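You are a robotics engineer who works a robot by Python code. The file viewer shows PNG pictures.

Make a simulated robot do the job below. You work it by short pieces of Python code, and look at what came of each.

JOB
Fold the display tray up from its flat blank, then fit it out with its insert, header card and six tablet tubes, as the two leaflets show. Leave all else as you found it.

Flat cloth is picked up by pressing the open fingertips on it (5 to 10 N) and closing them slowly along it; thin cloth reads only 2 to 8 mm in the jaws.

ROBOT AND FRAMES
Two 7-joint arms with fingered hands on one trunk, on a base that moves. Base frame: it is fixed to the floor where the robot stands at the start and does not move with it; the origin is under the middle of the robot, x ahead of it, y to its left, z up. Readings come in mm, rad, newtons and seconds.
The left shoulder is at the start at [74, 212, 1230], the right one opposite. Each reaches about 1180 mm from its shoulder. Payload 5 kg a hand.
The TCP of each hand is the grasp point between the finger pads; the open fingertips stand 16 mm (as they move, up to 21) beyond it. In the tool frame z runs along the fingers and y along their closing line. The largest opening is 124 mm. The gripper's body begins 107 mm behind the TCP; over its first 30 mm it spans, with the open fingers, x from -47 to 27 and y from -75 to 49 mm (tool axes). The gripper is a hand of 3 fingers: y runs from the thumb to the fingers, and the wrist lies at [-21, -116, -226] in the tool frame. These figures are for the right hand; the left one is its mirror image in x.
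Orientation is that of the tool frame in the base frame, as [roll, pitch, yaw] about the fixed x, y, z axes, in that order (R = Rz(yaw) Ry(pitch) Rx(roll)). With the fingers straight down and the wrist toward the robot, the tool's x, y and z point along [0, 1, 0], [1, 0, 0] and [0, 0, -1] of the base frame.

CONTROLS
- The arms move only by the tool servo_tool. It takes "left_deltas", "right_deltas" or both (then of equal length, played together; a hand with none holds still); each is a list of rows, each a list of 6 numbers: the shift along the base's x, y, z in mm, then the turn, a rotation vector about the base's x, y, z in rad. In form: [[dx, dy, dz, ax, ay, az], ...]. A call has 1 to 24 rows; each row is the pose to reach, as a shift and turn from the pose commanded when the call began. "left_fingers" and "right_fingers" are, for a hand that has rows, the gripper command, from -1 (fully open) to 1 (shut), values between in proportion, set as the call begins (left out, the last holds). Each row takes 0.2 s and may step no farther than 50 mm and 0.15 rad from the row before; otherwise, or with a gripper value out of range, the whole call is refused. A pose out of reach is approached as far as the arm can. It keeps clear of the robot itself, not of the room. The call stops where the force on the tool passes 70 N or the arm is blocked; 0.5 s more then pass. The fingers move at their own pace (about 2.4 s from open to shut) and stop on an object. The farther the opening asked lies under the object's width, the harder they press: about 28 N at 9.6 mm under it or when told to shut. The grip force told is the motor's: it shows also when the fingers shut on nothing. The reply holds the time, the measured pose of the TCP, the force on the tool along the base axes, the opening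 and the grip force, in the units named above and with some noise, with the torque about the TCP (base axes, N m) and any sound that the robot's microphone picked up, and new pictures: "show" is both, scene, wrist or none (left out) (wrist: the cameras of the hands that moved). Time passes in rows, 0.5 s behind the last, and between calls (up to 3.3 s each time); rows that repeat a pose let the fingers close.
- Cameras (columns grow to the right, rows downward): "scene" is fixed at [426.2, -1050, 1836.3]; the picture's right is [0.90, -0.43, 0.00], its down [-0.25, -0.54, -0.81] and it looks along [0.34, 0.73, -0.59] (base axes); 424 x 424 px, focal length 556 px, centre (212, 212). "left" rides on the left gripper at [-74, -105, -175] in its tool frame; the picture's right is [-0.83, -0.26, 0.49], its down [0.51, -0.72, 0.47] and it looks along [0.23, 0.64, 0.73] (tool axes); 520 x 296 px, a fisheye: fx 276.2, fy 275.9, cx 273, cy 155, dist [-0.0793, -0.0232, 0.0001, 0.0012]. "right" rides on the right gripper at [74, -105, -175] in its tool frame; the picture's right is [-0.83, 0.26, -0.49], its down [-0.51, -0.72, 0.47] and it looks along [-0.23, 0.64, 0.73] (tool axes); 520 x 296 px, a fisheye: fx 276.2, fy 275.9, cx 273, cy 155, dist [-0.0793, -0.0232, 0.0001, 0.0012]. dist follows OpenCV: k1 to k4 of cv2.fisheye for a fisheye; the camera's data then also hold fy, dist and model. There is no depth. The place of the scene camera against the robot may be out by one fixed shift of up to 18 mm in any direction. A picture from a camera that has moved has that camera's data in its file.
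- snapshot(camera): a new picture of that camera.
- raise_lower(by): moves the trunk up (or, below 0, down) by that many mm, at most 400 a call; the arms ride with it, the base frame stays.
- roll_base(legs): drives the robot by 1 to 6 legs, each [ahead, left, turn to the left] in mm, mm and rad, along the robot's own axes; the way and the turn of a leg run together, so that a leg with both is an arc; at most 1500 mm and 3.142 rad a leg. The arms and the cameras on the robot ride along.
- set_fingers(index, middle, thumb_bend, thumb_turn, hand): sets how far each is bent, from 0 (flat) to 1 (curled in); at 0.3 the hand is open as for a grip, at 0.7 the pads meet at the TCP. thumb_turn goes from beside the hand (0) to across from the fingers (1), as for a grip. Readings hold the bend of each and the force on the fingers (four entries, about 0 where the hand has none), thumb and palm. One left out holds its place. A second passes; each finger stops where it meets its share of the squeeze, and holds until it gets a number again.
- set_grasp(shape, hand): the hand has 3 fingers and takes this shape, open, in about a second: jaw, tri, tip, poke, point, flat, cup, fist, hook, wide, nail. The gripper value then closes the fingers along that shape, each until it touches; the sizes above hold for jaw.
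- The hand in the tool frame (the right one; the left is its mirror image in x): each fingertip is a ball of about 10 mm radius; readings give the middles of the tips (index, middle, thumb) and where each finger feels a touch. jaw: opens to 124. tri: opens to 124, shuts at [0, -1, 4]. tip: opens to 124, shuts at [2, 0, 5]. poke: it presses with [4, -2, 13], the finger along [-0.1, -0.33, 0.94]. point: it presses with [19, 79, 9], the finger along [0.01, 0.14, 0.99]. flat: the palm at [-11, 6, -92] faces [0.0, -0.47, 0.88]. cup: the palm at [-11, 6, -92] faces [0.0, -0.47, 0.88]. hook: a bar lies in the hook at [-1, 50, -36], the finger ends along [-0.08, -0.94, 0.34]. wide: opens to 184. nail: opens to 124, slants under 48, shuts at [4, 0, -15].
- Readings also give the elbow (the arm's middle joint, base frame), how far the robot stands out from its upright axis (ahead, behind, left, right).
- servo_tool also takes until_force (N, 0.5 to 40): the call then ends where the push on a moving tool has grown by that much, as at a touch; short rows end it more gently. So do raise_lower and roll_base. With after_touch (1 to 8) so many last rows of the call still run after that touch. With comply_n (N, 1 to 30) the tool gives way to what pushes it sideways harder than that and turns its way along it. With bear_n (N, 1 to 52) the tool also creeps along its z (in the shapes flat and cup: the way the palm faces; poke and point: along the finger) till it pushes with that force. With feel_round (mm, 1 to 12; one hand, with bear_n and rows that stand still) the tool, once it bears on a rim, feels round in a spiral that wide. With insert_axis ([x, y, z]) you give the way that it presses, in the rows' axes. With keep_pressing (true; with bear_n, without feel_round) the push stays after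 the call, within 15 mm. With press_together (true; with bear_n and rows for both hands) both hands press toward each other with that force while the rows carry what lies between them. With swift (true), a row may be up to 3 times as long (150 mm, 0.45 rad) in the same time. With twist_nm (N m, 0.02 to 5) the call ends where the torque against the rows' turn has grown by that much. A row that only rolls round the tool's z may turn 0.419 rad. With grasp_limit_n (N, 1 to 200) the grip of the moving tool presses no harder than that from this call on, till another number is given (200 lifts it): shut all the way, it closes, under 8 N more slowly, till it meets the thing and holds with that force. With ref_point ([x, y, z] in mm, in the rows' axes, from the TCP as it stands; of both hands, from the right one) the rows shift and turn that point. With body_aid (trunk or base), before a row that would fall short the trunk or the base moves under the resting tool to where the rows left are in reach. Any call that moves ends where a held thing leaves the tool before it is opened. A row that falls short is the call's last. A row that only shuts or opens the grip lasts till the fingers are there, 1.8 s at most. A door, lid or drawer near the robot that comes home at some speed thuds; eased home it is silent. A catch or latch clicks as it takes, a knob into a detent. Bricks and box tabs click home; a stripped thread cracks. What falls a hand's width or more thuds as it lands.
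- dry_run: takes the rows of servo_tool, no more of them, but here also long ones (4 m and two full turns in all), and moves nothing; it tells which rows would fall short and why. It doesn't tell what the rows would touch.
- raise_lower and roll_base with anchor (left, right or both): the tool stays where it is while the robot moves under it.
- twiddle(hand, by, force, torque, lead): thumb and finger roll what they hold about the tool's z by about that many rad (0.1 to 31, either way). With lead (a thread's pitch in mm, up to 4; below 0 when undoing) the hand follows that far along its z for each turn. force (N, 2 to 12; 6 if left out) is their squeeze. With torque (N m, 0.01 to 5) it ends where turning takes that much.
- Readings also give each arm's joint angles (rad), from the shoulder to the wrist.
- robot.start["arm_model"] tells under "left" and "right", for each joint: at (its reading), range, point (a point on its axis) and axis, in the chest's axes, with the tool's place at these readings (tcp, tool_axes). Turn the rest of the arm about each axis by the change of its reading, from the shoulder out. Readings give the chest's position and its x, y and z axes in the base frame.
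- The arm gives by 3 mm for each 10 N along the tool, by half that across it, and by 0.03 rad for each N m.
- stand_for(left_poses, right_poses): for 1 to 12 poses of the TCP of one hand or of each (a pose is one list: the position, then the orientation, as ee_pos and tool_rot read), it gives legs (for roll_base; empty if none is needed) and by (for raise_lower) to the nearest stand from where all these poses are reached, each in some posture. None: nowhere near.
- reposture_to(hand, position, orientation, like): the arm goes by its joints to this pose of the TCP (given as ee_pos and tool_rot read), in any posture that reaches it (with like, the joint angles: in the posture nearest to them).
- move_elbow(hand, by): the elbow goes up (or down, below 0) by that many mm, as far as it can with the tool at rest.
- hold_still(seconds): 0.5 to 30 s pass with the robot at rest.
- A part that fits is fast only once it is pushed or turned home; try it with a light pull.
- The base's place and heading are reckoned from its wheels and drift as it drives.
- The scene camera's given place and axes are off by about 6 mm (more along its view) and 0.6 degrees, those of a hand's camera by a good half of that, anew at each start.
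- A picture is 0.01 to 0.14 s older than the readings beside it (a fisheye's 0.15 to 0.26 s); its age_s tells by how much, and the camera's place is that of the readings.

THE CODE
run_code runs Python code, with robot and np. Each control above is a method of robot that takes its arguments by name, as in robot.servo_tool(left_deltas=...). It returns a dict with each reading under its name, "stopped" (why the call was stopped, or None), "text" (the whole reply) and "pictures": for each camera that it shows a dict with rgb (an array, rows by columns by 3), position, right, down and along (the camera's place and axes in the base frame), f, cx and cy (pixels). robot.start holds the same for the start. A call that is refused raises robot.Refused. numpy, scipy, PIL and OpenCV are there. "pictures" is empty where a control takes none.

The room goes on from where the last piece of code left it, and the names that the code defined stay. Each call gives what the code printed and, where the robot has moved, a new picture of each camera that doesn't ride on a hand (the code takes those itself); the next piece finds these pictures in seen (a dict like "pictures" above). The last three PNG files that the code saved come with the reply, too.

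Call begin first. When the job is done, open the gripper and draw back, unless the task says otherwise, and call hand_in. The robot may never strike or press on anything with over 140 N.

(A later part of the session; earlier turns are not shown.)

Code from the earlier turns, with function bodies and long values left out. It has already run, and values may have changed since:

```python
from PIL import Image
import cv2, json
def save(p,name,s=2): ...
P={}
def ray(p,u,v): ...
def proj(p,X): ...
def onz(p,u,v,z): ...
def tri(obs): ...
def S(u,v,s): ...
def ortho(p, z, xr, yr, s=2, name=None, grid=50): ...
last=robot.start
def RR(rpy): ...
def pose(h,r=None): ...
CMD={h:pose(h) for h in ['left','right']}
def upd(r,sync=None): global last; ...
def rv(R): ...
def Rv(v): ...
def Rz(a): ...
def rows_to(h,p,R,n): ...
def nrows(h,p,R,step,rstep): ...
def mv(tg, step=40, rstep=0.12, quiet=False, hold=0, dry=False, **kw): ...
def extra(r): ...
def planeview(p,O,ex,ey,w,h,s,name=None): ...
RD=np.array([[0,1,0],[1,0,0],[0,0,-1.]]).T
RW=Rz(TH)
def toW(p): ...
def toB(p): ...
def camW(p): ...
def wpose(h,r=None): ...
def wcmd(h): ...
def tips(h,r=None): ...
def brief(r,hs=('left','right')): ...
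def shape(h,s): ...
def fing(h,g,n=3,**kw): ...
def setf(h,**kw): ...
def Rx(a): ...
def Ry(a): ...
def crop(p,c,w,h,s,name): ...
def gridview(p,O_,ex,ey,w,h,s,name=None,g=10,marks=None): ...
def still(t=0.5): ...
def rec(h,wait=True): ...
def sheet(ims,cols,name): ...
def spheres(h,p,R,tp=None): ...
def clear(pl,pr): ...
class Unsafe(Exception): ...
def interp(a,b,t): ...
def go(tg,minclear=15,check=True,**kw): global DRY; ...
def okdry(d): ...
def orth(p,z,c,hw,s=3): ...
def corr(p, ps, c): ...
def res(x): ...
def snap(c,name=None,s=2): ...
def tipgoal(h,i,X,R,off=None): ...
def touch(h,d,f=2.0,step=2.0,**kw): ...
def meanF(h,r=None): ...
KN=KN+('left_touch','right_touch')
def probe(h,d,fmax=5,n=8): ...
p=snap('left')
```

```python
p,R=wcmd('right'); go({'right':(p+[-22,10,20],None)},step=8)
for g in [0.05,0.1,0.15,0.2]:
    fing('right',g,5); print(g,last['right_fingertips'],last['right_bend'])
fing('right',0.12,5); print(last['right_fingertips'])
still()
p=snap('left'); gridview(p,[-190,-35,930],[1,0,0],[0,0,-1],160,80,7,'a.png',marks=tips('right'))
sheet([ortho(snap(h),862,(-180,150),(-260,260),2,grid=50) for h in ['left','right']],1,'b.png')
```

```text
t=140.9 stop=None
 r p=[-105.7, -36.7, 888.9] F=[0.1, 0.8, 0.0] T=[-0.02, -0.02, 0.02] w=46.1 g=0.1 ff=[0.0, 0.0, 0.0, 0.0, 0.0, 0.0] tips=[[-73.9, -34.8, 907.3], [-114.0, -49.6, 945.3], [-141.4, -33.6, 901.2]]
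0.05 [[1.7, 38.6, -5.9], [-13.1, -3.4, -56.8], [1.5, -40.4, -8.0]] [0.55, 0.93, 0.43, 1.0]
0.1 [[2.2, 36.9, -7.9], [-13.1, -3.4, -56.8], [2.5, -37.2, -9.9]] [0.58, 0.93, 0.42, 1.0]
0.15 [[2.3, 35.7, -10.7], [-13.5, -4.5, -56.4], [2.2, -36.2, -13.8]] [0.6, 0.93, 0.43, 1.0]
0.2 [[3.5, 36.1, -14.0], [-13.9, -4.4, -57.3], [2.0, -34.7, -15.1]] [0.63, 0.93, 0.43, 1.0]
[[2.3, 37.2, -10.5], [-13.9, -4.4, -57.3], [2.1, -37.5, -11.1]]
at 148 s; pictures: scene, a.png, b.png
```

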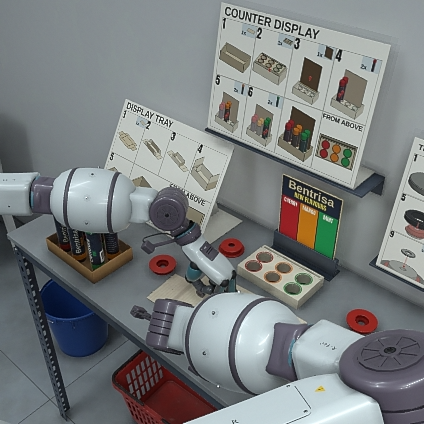

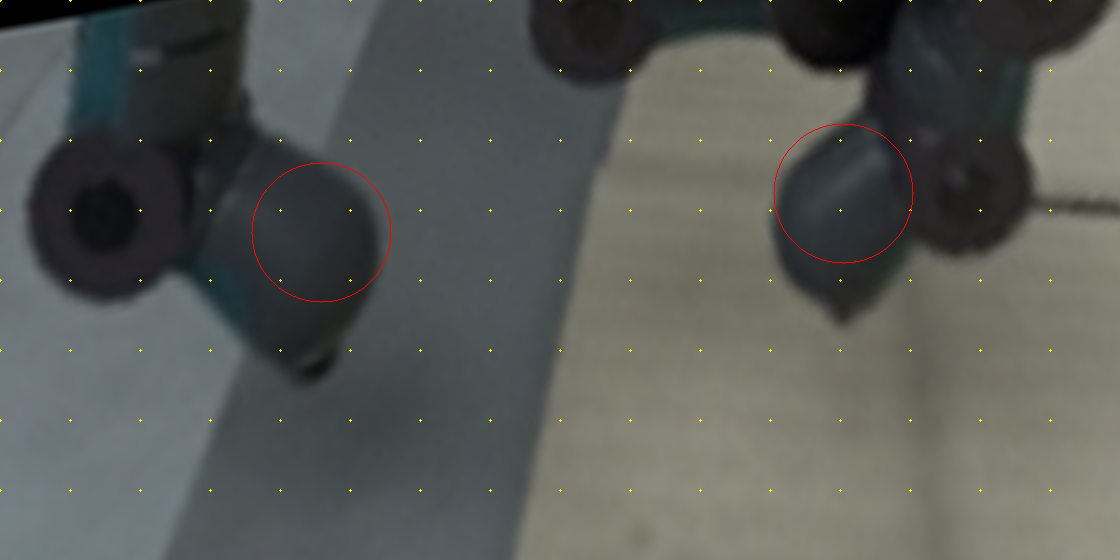

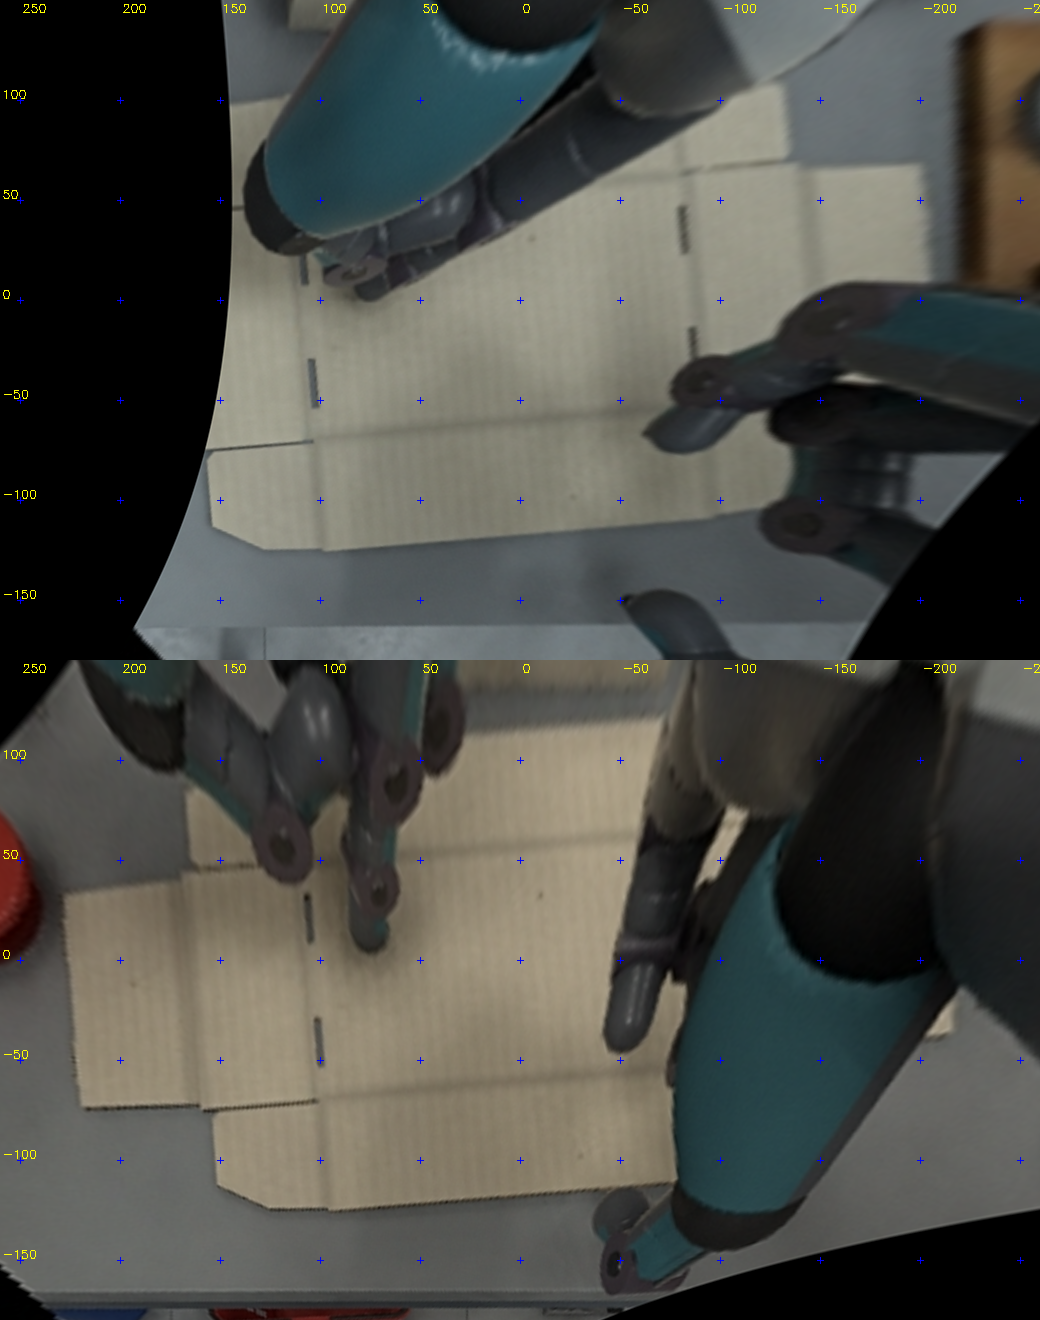

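```python
p,R=wcmd('left'); go({'left':(p+[0,0,-4],None)},step=1)
RN=Rz(0.08)@Ry(-0.08)@RD
go({'right':(tipgoal('right',2,[-132,-20,877],RN),RN)},step=6)
probe('right',[0,0,-1],3,10)
probe('right',[2,0.16,0],8,12)
p=snap('left'); gridview(p,[-170,-20,920],[1,0,0],[0,0,-1],140,80,7,'a.png',marks=tips('right')); snap('right','b.png');
```

```text
t=149.2 stop=None
 l p=[10.2, 78.3, 875.3] F=[-0.9, 7.1, 26.0] T=[-0.15, 0.19, -0.03] w=0.1 g=0.1 ff=[25.4, 0.0, 0.0, 0.0, 0.0, 0.0] tips=[[7.2, 74.9, 871.5], [21.4, 86.5, 932.6], [0.6, 80.8, 925.3]]
t=150.6 stop=None
 r p=[-96.0, -17.2, 868.5] F=[0.1, 0.2, 0.4] T=[0.02, 0.04, 0.01] w=53.7 g=0.1 ff=[0.0, 0.0, 0.0, 0.0, 0.0, 0.0] tips=[[-60.1, -12.0, 882.1], [-104.1, -31.5, 925.3], [-134.3, -18.1, 876.4]]
[-93.7 -19.  867.9] [-95.7 -17.8 868. ] [[-59.8, -12.6, 881.6], [-134.0, -18.7, 875.9]] [-0.1  0.1 -0. ] [0.0, 0.0, 0.1, 0.0, 0.0, 0.0] None 
[-93.7 -19.  866.9] [-95.6 -17.8 868.1] [[-59.7, -12.6, 881.7], [-133.9, -18.7, 876.0]] [ 0.2 -0.2 -0.1] [0.0, 0.0, 0.1, 0.0, 0.1, 0.0] None 
[-93.7 -19.  865.9] [-96.  -17.4 867.6] [[-60.1, -12.2, 881.2], [-134.3, -18.3, 875.5]] [ 0.  -0.2  0.2] [0.0, 0.1, 0.0, 0.1, 0.0, 0.0] None 
[-93.7 -19.  864.9] [-95.9 -17.8 864.7] [[-60.0, -12.6, 878.3], [-134.3, -18.7, 872.6]] [-0.2 -0.1 -0.2] [0.0, 0.1, 0.0, 0.0, 0.1, 0.0] None 
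[-93.7 -19.  863.9] [-95.  -17.1 865.3] [[-59.1, -11.9, 878.9], [-133.3, -18.0, 873.2]] [ 0.   0.  -0.1] [0.0, 0.1, 0.0, 0.0, 0.0, 0.1] None 
[-93.7 -19.  862.9] [-96.1 -17.5 863. ] [[-60.2, -12.4, 876.5], [-134.4, -18.3, 871.0]] [-0.1 -0.3  1.8] [0.0, 0.1, 0.1, 0.0, 2.5, 0.0] [None, None, [-2.7, -33.9, 1.4]] 
[-93.7 -19.  861.9] [-96.2 -17.5 862.9] [[-60.3, -12.4, 876.3], [-134.5, -18.3, 871.0]] [-0.2  1.   3.5] [0.0, 0.1, 0.0, 0.0, 3.5, 0.1] [None, None, [-2.8, -32.7, 2.2]] 
[-91.7 -18.9 861.9] [-93.9 -16.6 863.8] [[-58.0, -11.4, 877.3], [-131.7, -17.0, 872.0]] [ 0.3 -0.6  4.3] [0.0, 0.0, 0.0, 0.1, 4.4, 0.0] [None, None, [-3.0, -32.5, 1.7]] 
[-89.7 -18.7 861.9] [-91.5 -17.2 865. ] [[-55.5, -12.1, 878.4], [-130.7, -18.1, 872.2]] [-0.2 -0.3  6.4] [0.0, 0.0, 0.1, 0.0, 6.8, 0.0] [None, None, [-3.2, -34.2, 1.8]] 
[-87.7 -18.6 861.9] [-91.4 -17.9 863.9] [[-55.4, -12.8, 877.3], [-130.4, -18.0, 872.5]] [-2.7 -0.6  7.1] [0.0, 0.0, 0.1, 0.0, 5.9, 0.0] [None, None, [-3.2, -34.0, 2.3]] 
[-85.7 -18.4 861.9] [-86.7 -16.7 864.5] [[-50.7, -11.6, 877.9], [-126.1, -17.3, 872.2]] [-1.7 -0.   4.4] [0.1, 0.0, 0.0, 0.0, 4.0, 0.0] [None, None, [-3.4, -32.5, 1.5]] 
[-83.7 -18.2 861.9] [-84.7 -16.9 863.8] [[-48.7, -11.9, 877.2], [-123.1, -18.9, 872.0]] [-1.6  1.2  5.7] [0.1, 0.1, 0.0, 0.0, 5.4, 0.1] [None, None, [-4.7, -32.6, 1.8]] 
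[-81.7 -18.1 861.9] [-84.5 -16.  863.8] [[-48.5, -11.0, 877.2], [-123.4, -19.9, 871.4]] [-1.9  0.   4.9] [0.0, 0.0, 0.1, 0.0, 4.6, 0.0] [None, None, [-5.0, -33.3, 0.9]] 
[-79.7 -17.9 861.9] [-82.8 -16.5 863.8] [[-46.8, -11.4, 877.2], [-121.2, -18.6, 871.7]] [-2.  -0.3  4.9] [0.0, 0.1, 0.0, 0.1, 4.5, 0.1] [None, None, [-3.8, -31.8, 1.2]] 
[-77.7 -17.8 861.9] [-79.3 -17.1 864.4] [[-43.4, -11.9, 877.8], [-117.8, -18.9, 872.1]] [-3.7  0.6  5. ] [0.0, 0.0, 0.0, 0.0, 8.5, 0.0] [None, None, [-1.6, -33.3, -0.1]] 
[-75.7 -17.6 861.9] [-78.2 -17.  865.3] [[-42.2, -11.8, 878.7], [-116.9, -19.8, 874.1]] [-5.  -0.9  4.7] [0.1, 0.0, 0.1, 0.0, 12.0, 0.1] [None, None, [0.2, -33.4, 0.9]] 
[-73.7 -17.4 861.9] [-77.8 -18.  864.5] [[-41.8, -12.8, 878.0], [-116.9, -20.6, 871.9]] [-6.2 -2.4  6. ] [0.0, 0.0, 0.0, 0.1, 20.3, 0.0] [None, None, [1.1, -33.5, -1.0]] 
[-71.7 -17.3 861.9] [-76.3 -17.6 864.6] [[-40.3, -12.3, 877.8], [-115.8, -20.4, 873.2]] [-8.5 -3.4  8. ] [0.0, 0.0, 0.1, 0.1, 24.1, 0.0] [None, None, [0.6, -36.1, 0.7]]
at 170 s; pictures: scene, a.png, b.png
```

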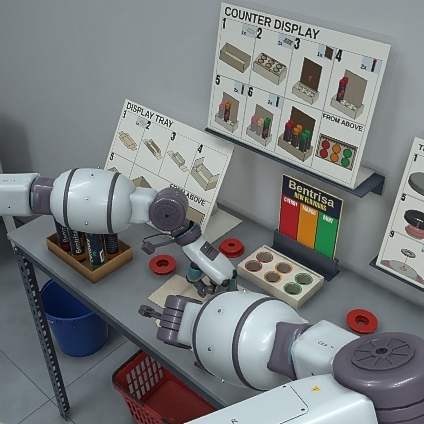

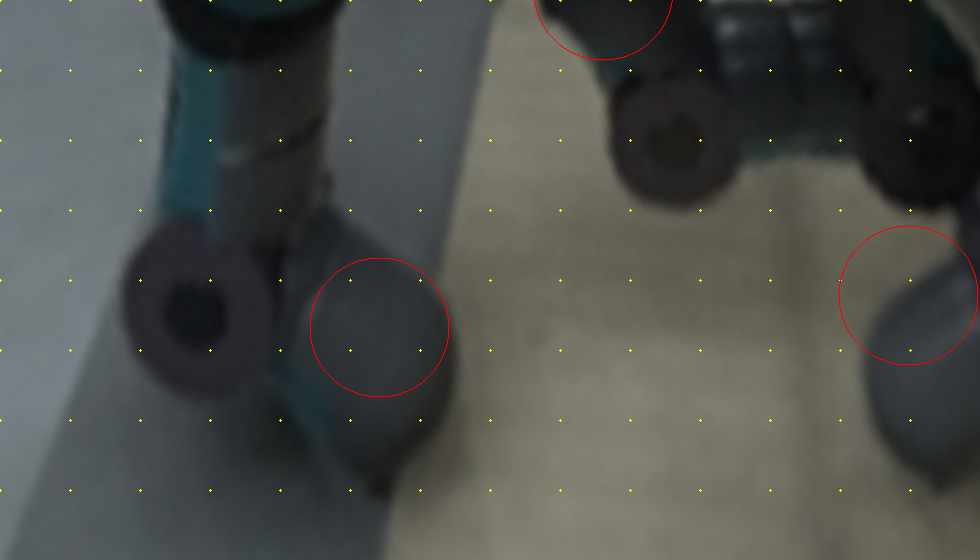

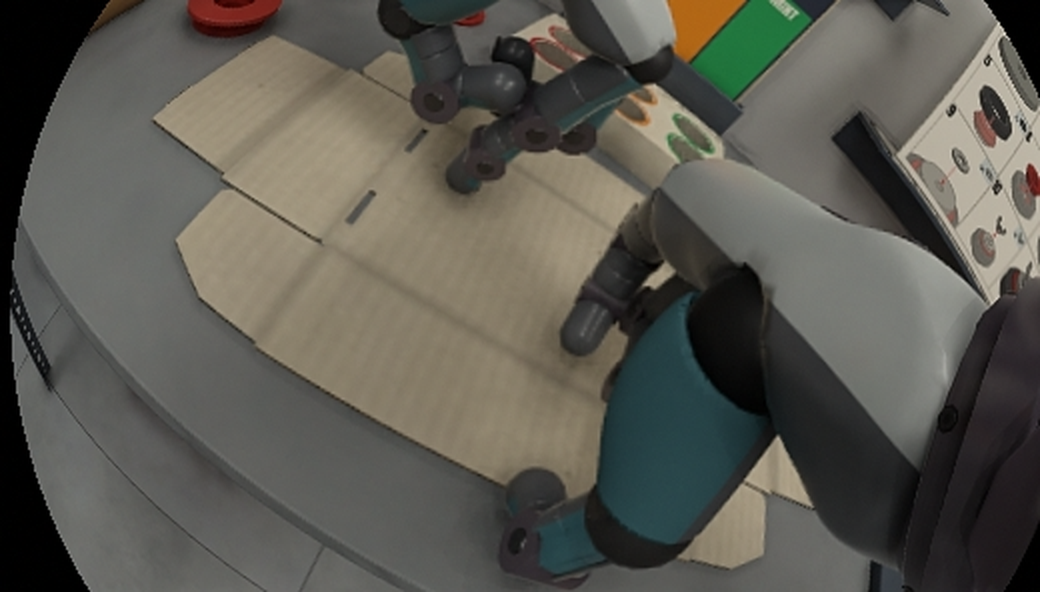

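```python
def show(h,i=None):
    F=meanF(h); print(wcmd(h)[0].round(1),(tips(h)[[0,2]] if i is None else tips(h)[i]).round(1).tolist(),F.round(1),last[h+'_finger forces'],last.get(h+'_touch'),extra(last))
p0,R0=wcmd('right'); ax=np.array([np.cos(0.08),np.sin(0.08),0])
for ph in [0,5,10,15,20,25,30,35,40]:
    a=np.radians(ph)
    go({'right':(p0+ax*56*(1-np.cos(a))+[0,0,56*np.sin(a)+2.5],None)},quiet=True,step=3); still(); print(ph,end=' '); show('right',2)
    if last['right_finger forces'][4]<0.4: break
snap('left','a.png'); snap('right','b.png');
```

```text
0 [-71.7 -17.3 864.4] [-115.9, -21.1, 871.3] [-8.7 -4.2  3.6] [0.0, 0.1, 0.0, 0.0, 21.4, 0.1] [None, None, [2.7, -35.7, 0.6]] 
5 [-71.5 -17.3 869.3] [-114.7, -20.3, 876.4] [-8.6 -5.1 -0.1] [0.0, 0.0, 0.0, 0.1, 24.5, 0.0] [None, None, [5.0, -36.2, -0.1]] 
10 [-70.8 -17.2 874.2] [-114.0, -19.4, 881.2] [-9.3 -5.7 -0.1] [0.1, 0.0, 0.0, 0.0, 24.4, 0.1] [None, None, [4.3, -36.5, -0.2]] 
15 [-69.8 -17.1 878.9] [-113.5, -20.0, 885.7] [-11.6  -4.8   0.9] [0.0, 0.0, 0.0, 0.1, 27.2, 0.1] [None, None, [5.5, -35.0, -0.7]] 
20 [-68.3 -17.  883.6] [-111.9, -21.3, 888.6] [-9.9 -5.1  0.6] [0.0, 0.0, 0.0, 0.0, 26.5, 0.1] [None, None, [5.3, -35.2, -0.2]] 
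25 [-66.5 -16.9 888.1] [-109.9, -19.4, 894.9] [-11.2  -3.9   2.1] [0.0, 0.0, 0.0, 0.0, 33.6, 0.0] [None, None, [2.7, -34.9, -0.1]] 
30 [-64.2 -16.7 892.4] [-107.9, -19.9, 897.3] [-9.4 -4.   1.7] [0.0, 0.0, 0.1, 0.0, 31.3, 0.0] [None, None, [2.5, -33.4, 0.2]] 
35 [-61.6 -16.5 896.6] [-105.5, -19.0, 906.0] [-9.4 -2.8  4. ] [0.1, 0.0, 0.0, 0.0, 22.8, 0.0] [None, None, [-1.6, -32.6, 0.3]] 
40 [-58.6 -16.2 900.4] [-99.9, -17.8, 910.5] [-7.3 -1.9  3.6] [0.1, 0.1, 0.0, 0.1, 15.5, 0.0] [None, None, [-2.5, -32.1, 0.5]]
at 181 s; pictures: scene, a.png, b.png
```

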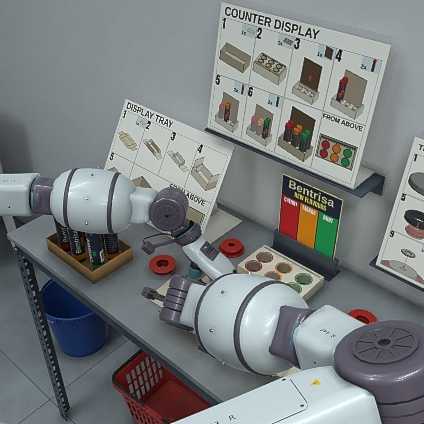

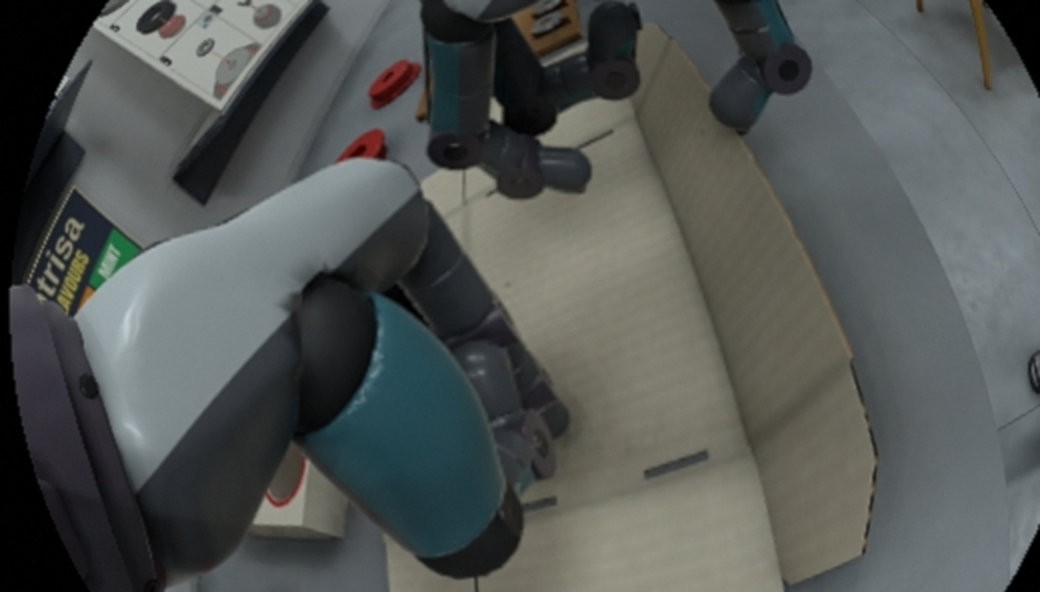

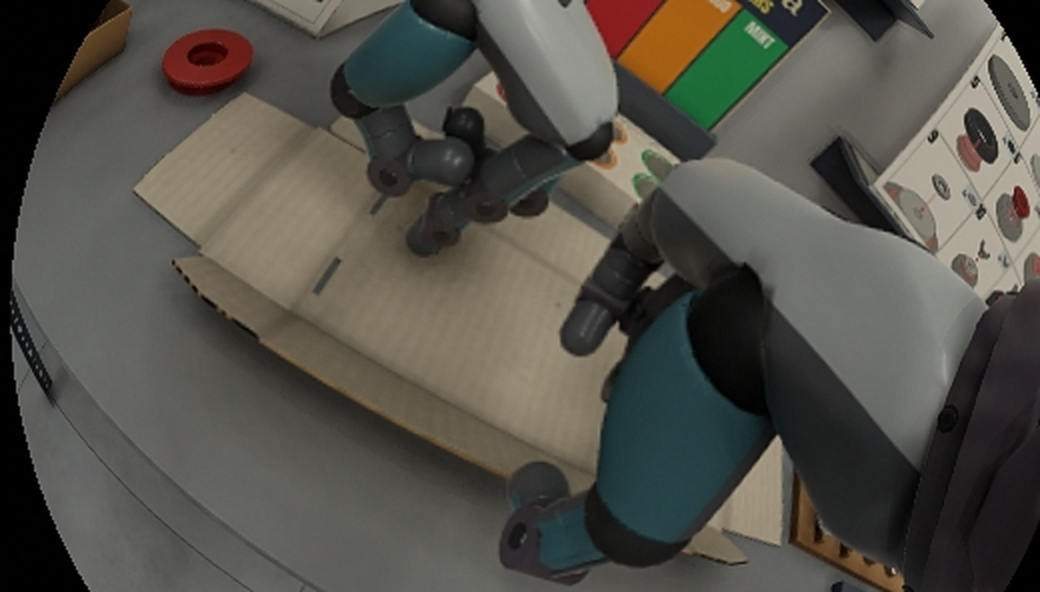

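```python
for ph in [45,50,55,60]:
    a=np.radians(ph); rr=58
    go({'right':(p0+ax*(56-rr*np.cos(a))+[0,0,rr*np.sin(a)+2.5],None)},quiet=True,step=3); still(); print(ph,end=' '); show('right',2)
    if last['right_finger forces'][4]<0.4: break
snap('left','a.png')
p,R=wcmd('right'); go({'right':(p+[-12,0,12],None)},step=3)
go({'right':(p+[-30,-40,30],None)},step=10); still(1.5)
snap('left','b.png'); snap('right','c.png');
```

```text
45 [-56.7 -16.1 905.4] [-97.0, -16.2, 914.4] [-3.9 -0.9  1.9] [0.0, 0.1, 0.0, 0.1, 6.4, 0.1] [None, None, [-2.1, -31.2, -0.4]] 
50 [-53.  -15.8 908.9] [-91.5, -16.0, 917.7] [-1.6 -0.3 -1.2] [0.1, 0.1, 0.1, 0.0, 2.7, 0.0] [None, None, [-3.5, -31.5, 0.0]] 
55 [-49.  -15.5 911.9] [-88.6, -18.1, 919.9] [-1.   0.2 -1.5] [0.1, 0.0, 0.1, 0.0, 1.6, 0.1] [None, None, [-5.7, -32.8, -0.1]] 
60 [-44.8 -15.1 914.7] [-85.0, -16.6, 922.4] [-1.1  0.1 -1.4] [0.1, 0.1, 0.0, 0.0, 1.5, 0.0] [None, None, [-5.2, -32.5, 1.1]] 
t=188.4 stop=None
 r p=[-57.5, -14.6, 926.9] F=[0.5, 0.9, -0.4] T=[-0.02, 0.03, -0.03] w=54.1 g=0.1 ff=[0.0, 0.1, 0.1, 0.0, 0.0, 0.1] tips=[[-21.6, -9.5, 940.5], [-65.7, -28.9, 983.7], [-96.8, -15.0, 934.6]]
t=189.9 stop=None
 r p=[-76.9, -53.7, 944.5] F=[0.5, 0.8, -1.2] T=[0.04, 0.01, -0.01] w=54.1 g=0.0 ff=[0.0, 0.1, 0.1, 0.0, 0.1, 0.0] tips=[[-41.0, -48.5, 958.1], [-84.9, -68.1, 1001.3], [-116.1, -54.2, 952.2]]
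at 191 s; pictures: scene, a.png, b.png, c.png
```

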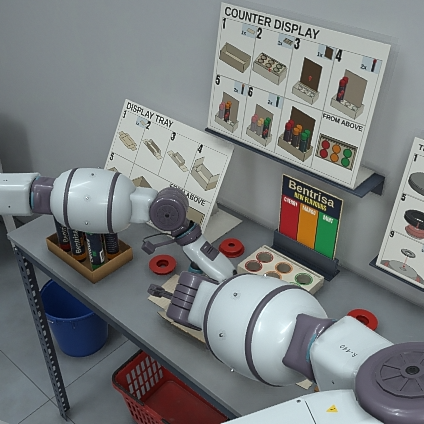

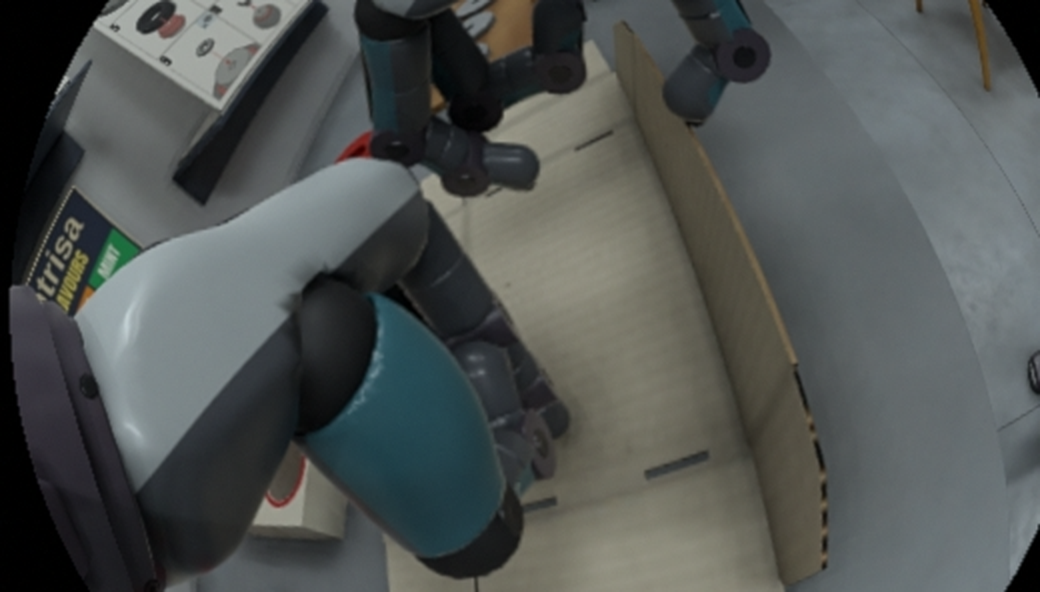

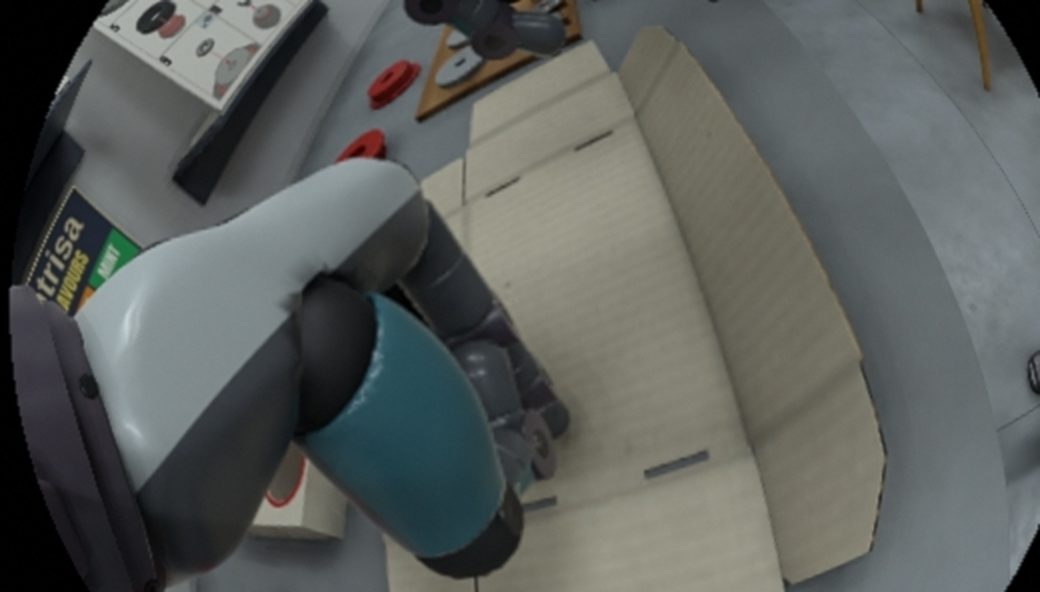

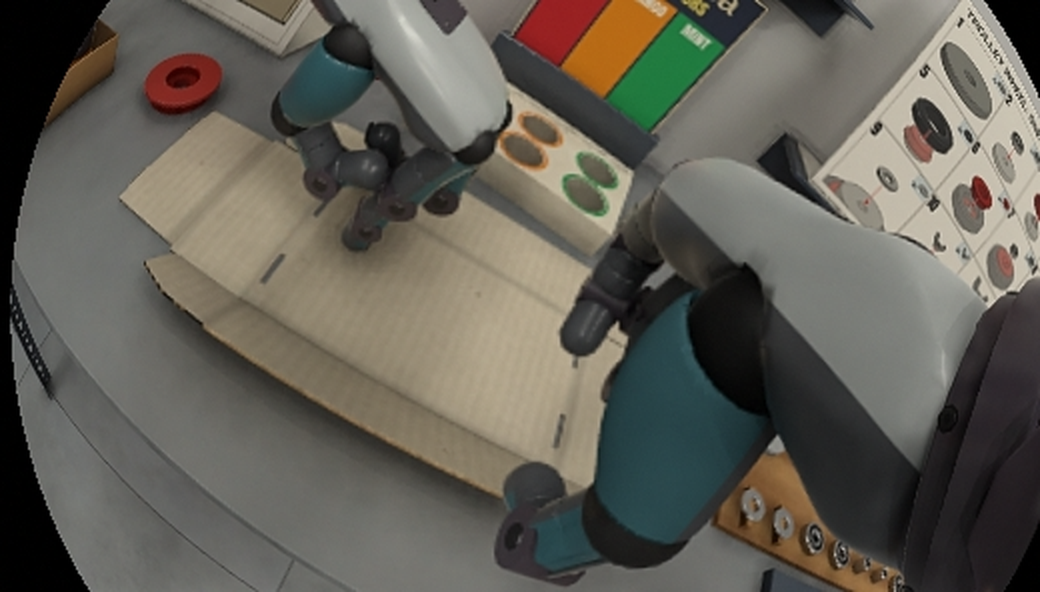

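```python
ZT=860.0
HX,HY,WH,EL,EH,SP,FL=59.,99.,56.,54.,57.,7.,55.
ST=dict(x=-2,y=7,yaw=0.08,N=36,F=0,NL=0,NR=0,FL=0,FR=0,L=0,R=0,L1=0,L2=0,R1=0,R2=0)
def model(s):
    M={}; up=np.array([0,0,1.]); r=np.radians
    M['base']=np.array([[HX,HY,0],[HX,-HY,0],[-HX,-HY,0],[-HX,HY,0]])
    for sy in (1,-1):
        for sx in (1,-1): M['slot%d%d'%(sx,sy)]=np.array([[sx*18.6,sy*96,0],[sx*43.2,sy*96,0]])
    for w,sx in (('N',-1),('F',1)):
        a=r(s[w]); d=np.array([sx*np.cos(a),0,np.sin(a)]); n=np.array([-sx*np.sin(a),0,np.cos(a)]); o=np.array([sx*HX,0,0]); ey=np.array([0,1.,0])
        M[w]=np.array([o+97*ey,o+97*ey+WH*d,o-97*ey+WH*d,o-97*ey])
        for e,sy in (('L',1),('R',-1)):
            b=r(s[w+e]); t=sy*ey*np.cos(b)+n*np.sin(b); q=o+sy*97*ey
            M[w+e]=np.array([q+1.5*d,q+54.5*d,q+52.5*d+32*t,q+39*d+55.5*t,q+1.5*d+55.5*t])
    ex=np.array([1.,0,0])
    for e,sy in (('L',1),('R',-1)):
        D=lambda a:np.array([0,sy*np.cos(r(a)),np.sin(r(a))])
        o=np.array([0,sy*HY,0]); o1=o+EH*D(s[e]); o2=o1+SP*D(s[e]+s[e+'1']); o3=o2+FL*D(s[e]+s[e+'1']+s[e+'2'])
        M[e]=np.array([o+59.5*ex,o1+59.5*ex,o1-59.5*ex,o-59.5*ex]); M[e+'f']=np.array([o2+56.4*ex,o3+53*ex,o3-53*ex,o2-56.4*ex])
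    R=Rz(s['yaw']); c=np.array([s['x'],s['y'],ZT+1.5])
    return {k:v@R.T+c for k,v in M.items()}
def TL(X,s=None):
    s=s or ST; return Rz(s['yaw'])@np.array(X,float)+[s['x'],s['y'],ZT+1]
def overlay(p,s=None,name=None,sc=2.4,M=None,col=(255,0,0)):
    im=cv2.resize(p['rgb'],None,fx=sc,fy=sc,interpolation=cv2.INTER_CUBIC); im=np.ascontiguousarray(im)
    for k,v in (M or model(s or ST)).items():
        for a,b in zip(v,np.roll(v,-1,0)):
            n=max(2,int(np.linalg.norm(b-a)/5)+1)
            uv=(proj(p,np.linspace(a,b,n))+.5)*sc-.5
            for u in uv:
                if np.abs(u).max()<4000: cv2.circle(im,(int(round(u[0])),int(round(u[1]))),1,col,-1)
    if name: Image.fromarray(im).save(name)
    return im
def look(hs=('left','right'),wait=True):
    if wait: still()
    for h in hs: overlay(snap(h),name=h+'.png')
overlay(P['left'],name='a.png'); overlay(P['right'],name='b.png');
```

```text
at 191 s; pictures: a.png, b.png
```

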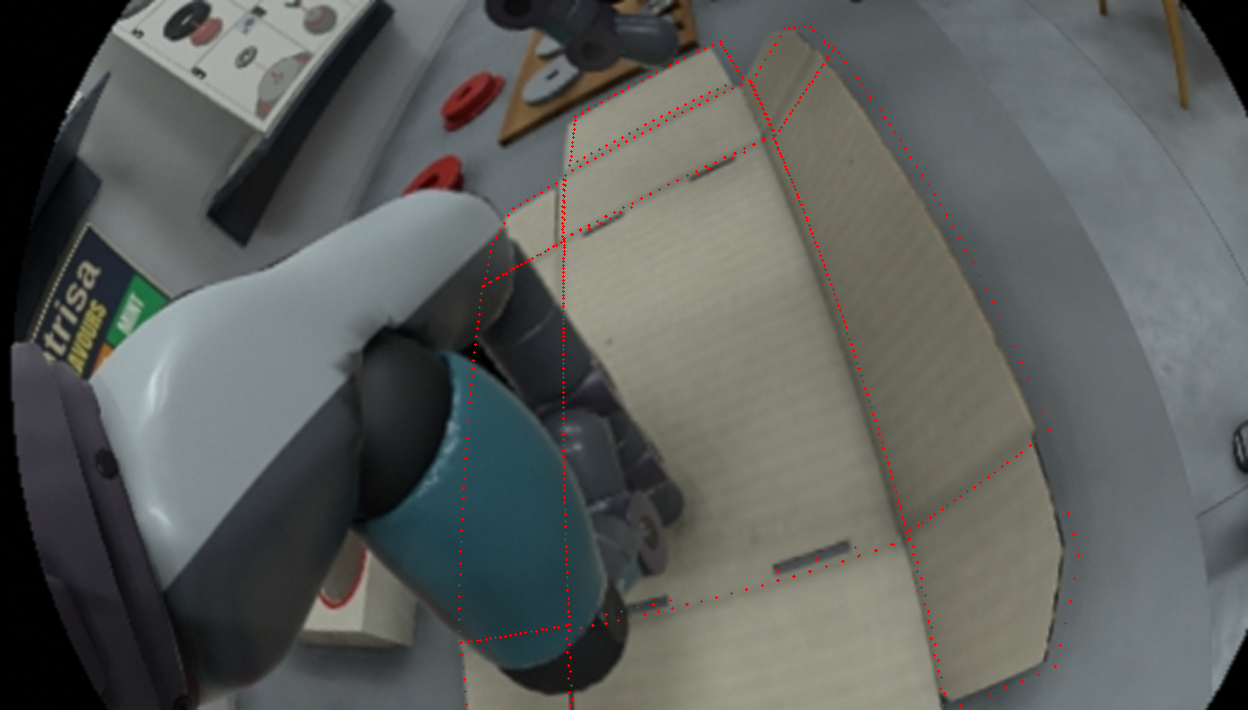

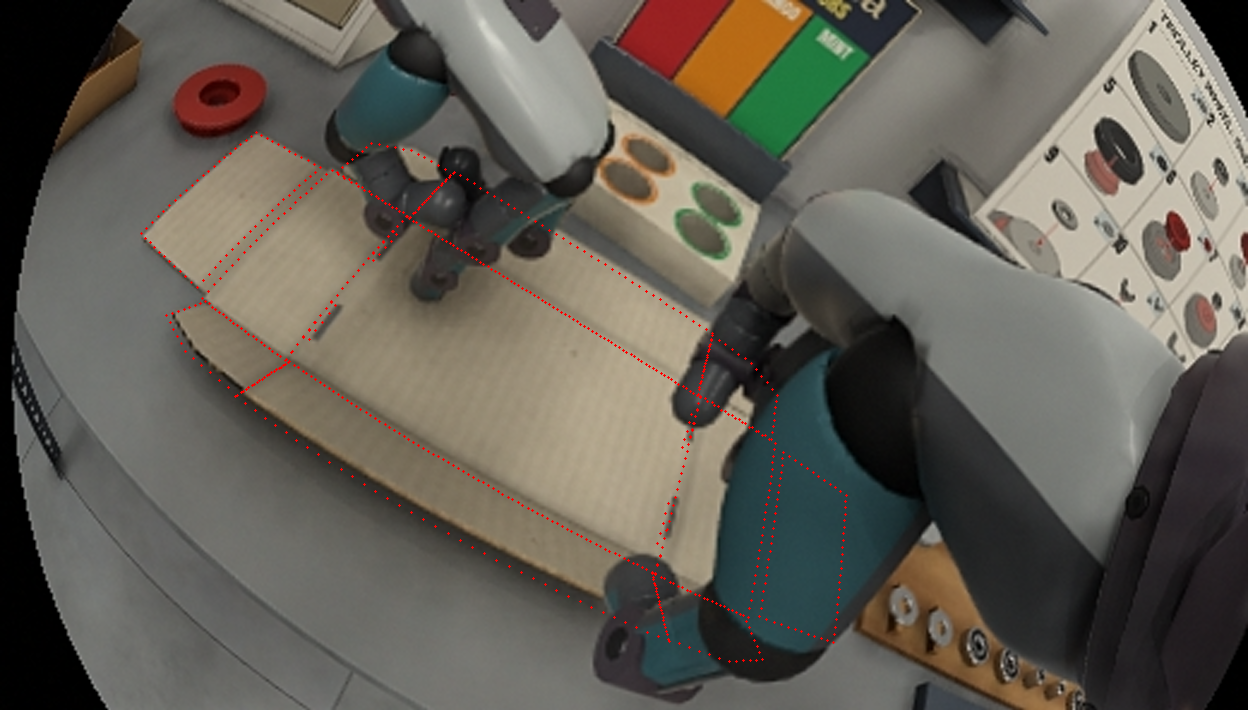

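```python
ST.update(x=1,y=7,yaw=0.09,N=40)
def wallpt(w,phi,r,off,y,s=None):
    sx=-1 if w=='N' else 1; a=np.radians(phi)
    d=np.array([sx*np.cos(a),0,np.sin(a)]); n=np.array([-sx*np.sin(a),0,np.cos(a)])
    return TL(np.array([sx*HX,y,0])+r*d+off*n,s)
def path(tg,sub=1,minclear=10,quiet=False,check=True,**kw):
    # tg: {hand:[(p,R),...]} waypoints in the bench frame, one row each
    n=len(next(iter(tg.values()))); cur={h:wcmd(h) for h in CMD}
    c0=clear(cur['left'],cur['right'])[0]
    for i in range(n):
        e={**cur,**{h:(np.array(v[i][0],float),v[i][1]) for h,v in tg.items()}}
        c=clear(e['left'],e['right'])
        if c[0]<min(minclear,c0-1): raise Unsafe('hand clearance %s at %d'%(c,i))
    for k in range(0,n,24):
        a={h+'_deltas':[list(map(float,np.r_[toB(p)-CMD[h][0],rv(RW@R@CMD[h][1].T)])) for p,R in v[k:k+24]] for h,v in tg.items()}
        if check:
            d=robot.dry_run(**a)
            if 'short' in d['text']: raise Unsafe(d['text'])
        r=upd(robot.servo_tool(**a,**kw))
        for h in tg:
            d=np.array(a[h+'_deltas'][-1]); CMD[h]=(CMD[h][0]+d[:3],Rv(d[3:])@CMD[h][1])
            if r['stopped']: CMD[h]=pose(h)
        if r['stopped']: break
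    if not quiet: brief(r,list(tg))
    if extra(r): print('  >>',extra(r))
    return r
RN=Rz(ST['yaw'])@Ry(-0.08)@RD
s0=wallpt('N',36,47,-12,-55)
go({'right':(tipgoal('right',2,s0+[-28,0,55],RN),RN)},quiet=True)
go({'right':(tipgoal('right',2,s0+[-28,0,1],RN),RN)},step=8,quiet=True)
go({'right':(tipgoal('right',2,s0+[0,0,1],RN),RN)},step=5)
path({'right':[(tipgoal('right',2,wallpt('N',a,47,-11,-55),RN),RN) for a in np.arange(40,113,4)]})
still(); show('right'); ST['N']=112; overlay(snap('left'),name='a.png')
path({'right':[(tipgoal('right',2,wallpt('N',a,47,-11,-55),RN),RN) for a in np.arange(108,70,-4)]})
ST['N']=88; look()
```

```text
t=195.8 stop=None
 r p=[-59.7, -54.0, 871.9] F=[1.0, 1.0, -0.1] T=[0.01, 0.04, -0.03] w=54.1 g=0.1 ff=[0.0, 0.0, 0.0, 0.0, 0.0, 0.0] tips=[[-23.8, -48.5, 885.5], [-67.6, -68.5, 928.7], [-98.9, -55.0, 879.6]]
t=200.0 stop=None
 r p=[-9.0, -49.9, 900.5] F=[-1.5, 0.2, -0.7] T=[-0.02, -0.05, -0.05] w=54.2 g=0.0 ff=[0.0, 0.1, 0.0, 0.0, 2.1, 0.0] tips=[[26.9, -44.4, 914.1], [-17.0, -64.4, 957.3], [-48.3, -50.8, 908.2]]
[ -6.2 -51.4 900.8] [[26.9, -44.5, 914.3], [-48.2, -50.9, 908.4]] [-2.3 -0.1 -1. ] [0.0, 0.0, 0.0, 0.0, 1.8, 0.0] [None, None, [2.3, -28.5, -7.6]] 
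t=202.9 stop=None
 r p=[-40.4, -54.0, 895.6] F=[0.1, 0.7, 0.6] T=[-0.03, -0.01, 0.0] w=53.9 g=0.1 ff=[0.0, 0.0, 0.0, 0.0, 0.0, 0.1] tips=[[-4.6, -48.5, 909.3], [-48.7, -68.4, 952.3], [-79.7, -54.8, 903.1]]
at 203 s; pictures: scene, a.png, left.png, right.png
```

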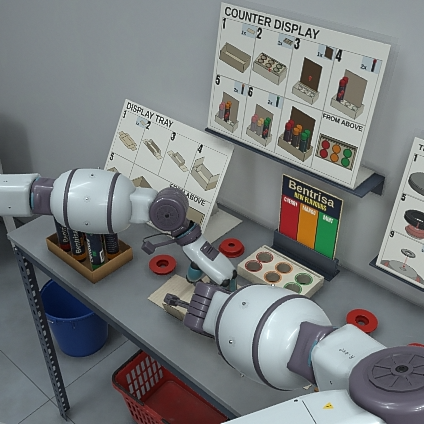

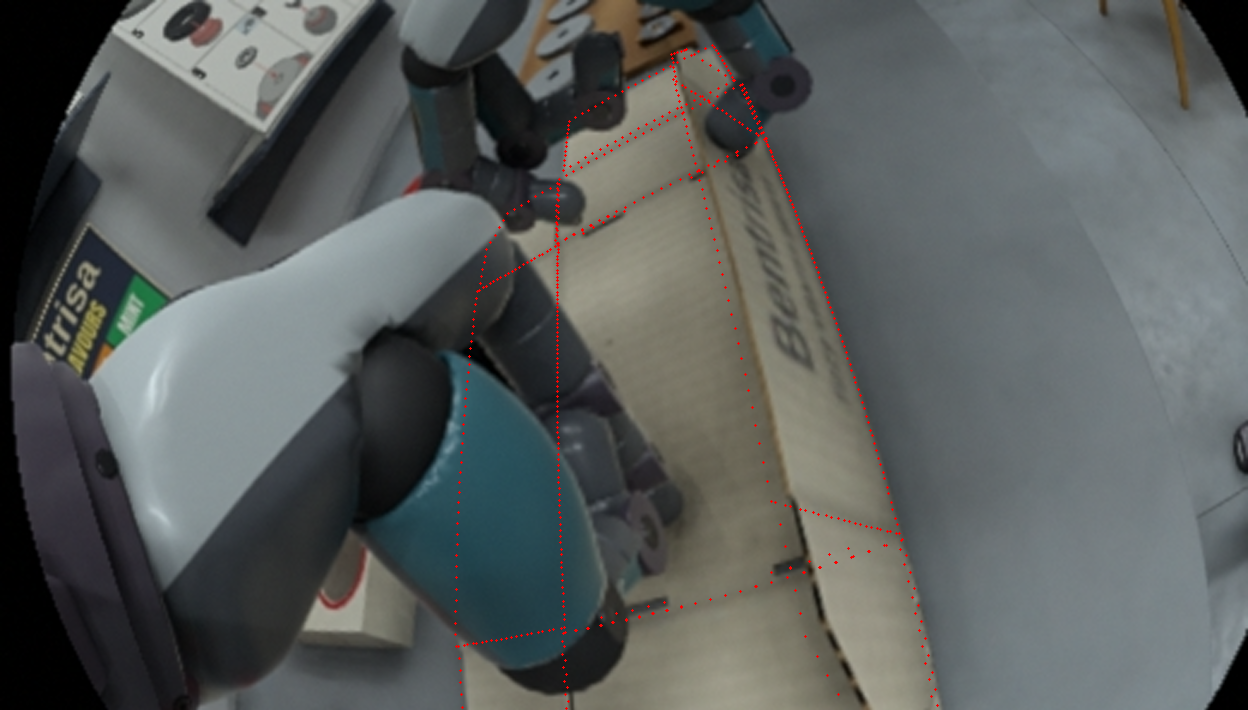

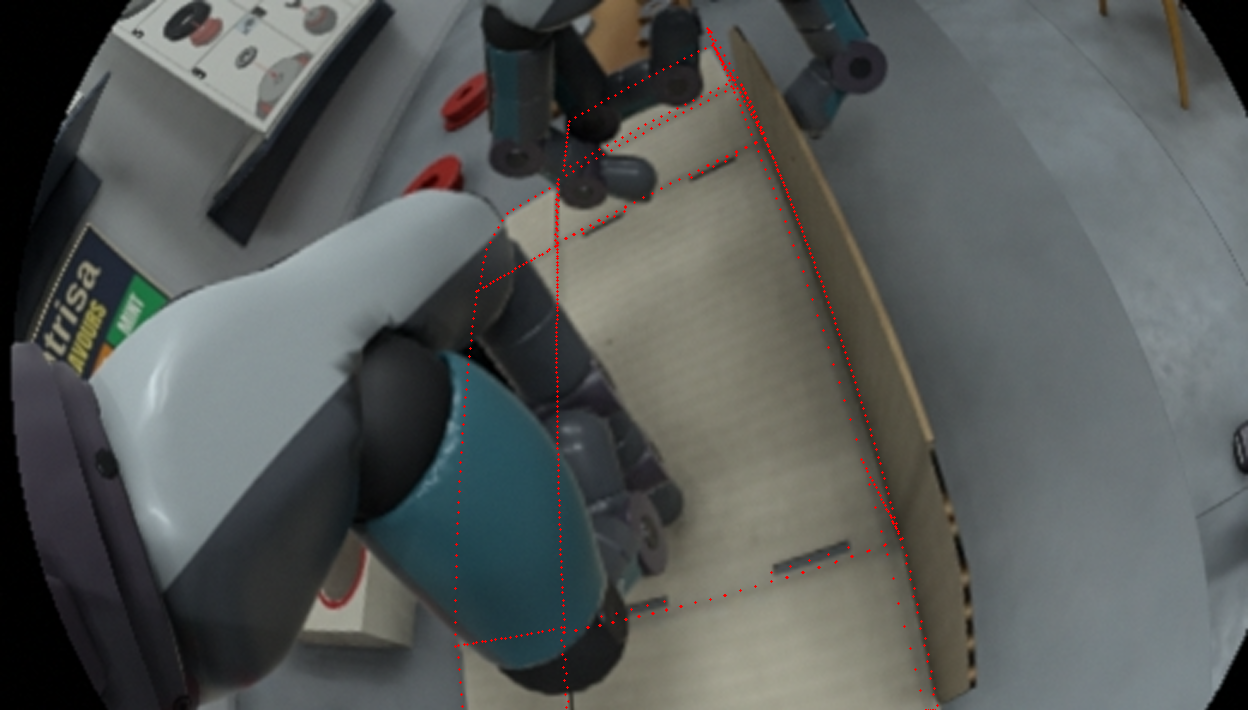

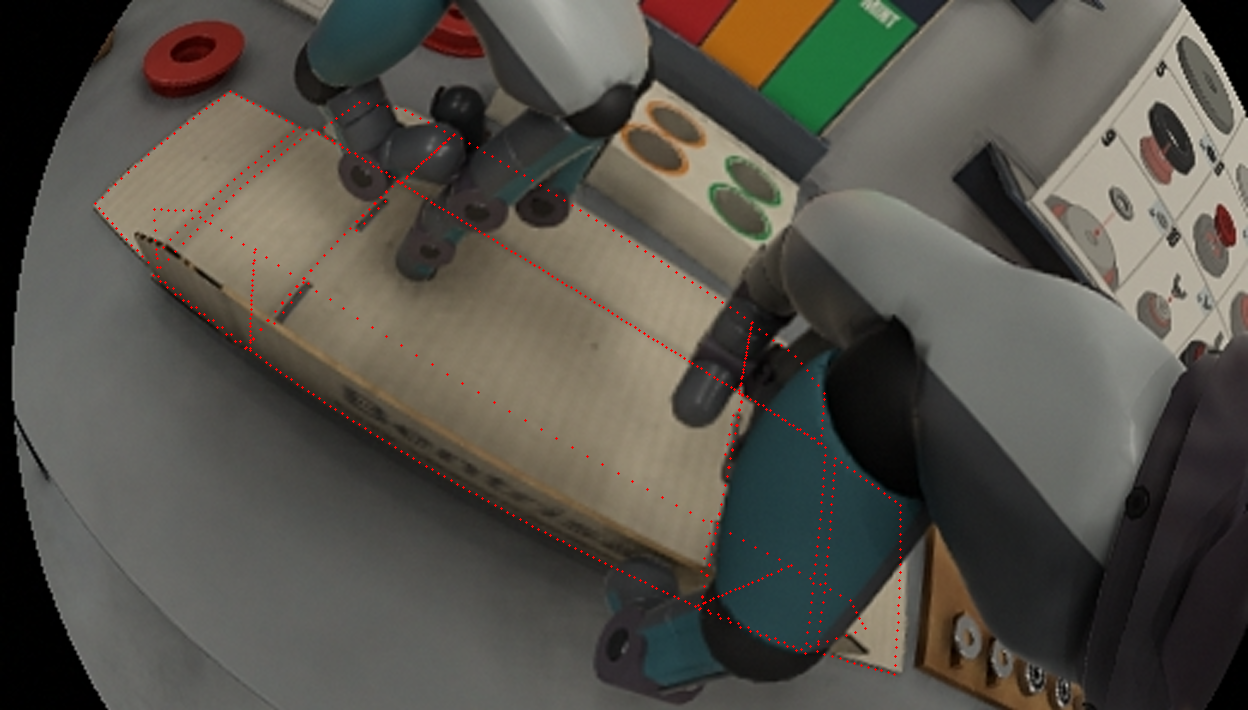

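```python
def segd(uv,pts):
    d=np.linalg.norm(pts-uv,axis=1); return d.min()
def fitang(p,key,part,edge,px,rng,sc=2.4,s=None):
    # angle `key` for which model edge (index) of `part` passes through the pixels px (in overlay scale)
    s=dict(s or ST); best=[]
    for a in np.arange(*rng,0.5):
        s[key]=a; v=model(s)[part]; A,B=v[edge],v[(edge+1)%len(v)]
        uv=proj(p,np.linspace(A,B,200)); best.append((np.mean([segd(np.array(S(*q,sc)),uv) for q in px]),a))
    e,a=min(best); return float(a),round(float(e),2)
print(fitang(P['left'],'N','N',1,[(930,438),(850,260)],(40,140)),fitang(P['right'],'N','N',1,[(230,292),(500,458)],(40,140)))
path({'right':[(tipgoal('right',2,wallpt('N',a,46,-11,-55),RN),RN) for a in np.arange(72,141,4)]})
still(); show('right'); ST['N']=135; overlay(snap('left'),name='a.png')
path({'right':[(tipgoal('right',2,wallpt('N',a,46,-11,-55),RN),RN) for a in np.arange(136,70,-4)]})
ST['N']=88; look()
```

```text
(72.0, 2.28) (73.5, 1.42)
t=207.4 stop=None
 r p=[12.5, -49.9, 892.9] F=[-4.9, -0.6, 2.8] T=[0.02, 0.12, 0.02] w=54.4 g=0.1 ff=[0.1, 0.0, 0.0, 0.0, 4.9, 0.0] tips=[[48.3, -44.6, 906.5], [4.4, -64.4, 949.7], [-26.8, -50.7, 900.6]]
[ 14.5 -49.5 891.1] [[48.4, -44.4, 906.5], [-26.7, -50.8, 900.6]] [-4.3 -0.6  2.7] [0.0, 0.1, 0.0, 0.0, 4.5, 0.0] [None, None, [-2.5, -34.0, 1.4]] 
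t=211.9 stop=None
 r p=[-40.2, -51.8, 893.0] F=[0.4, 0.1, -0.5] T=[0.01, -0.01, 0.0] w=54.0 g=0.0 ff=[0.0, 0.1, 0.1, 0.0, 0.0, 0.0] tips=[[-4.4, -46.4, 906.6], [-48.3, -66.3, 949.8], [-79.0, -52.9, 900.1]]
at 212 s; pictures: scene, a.png, left.png, right.png
```

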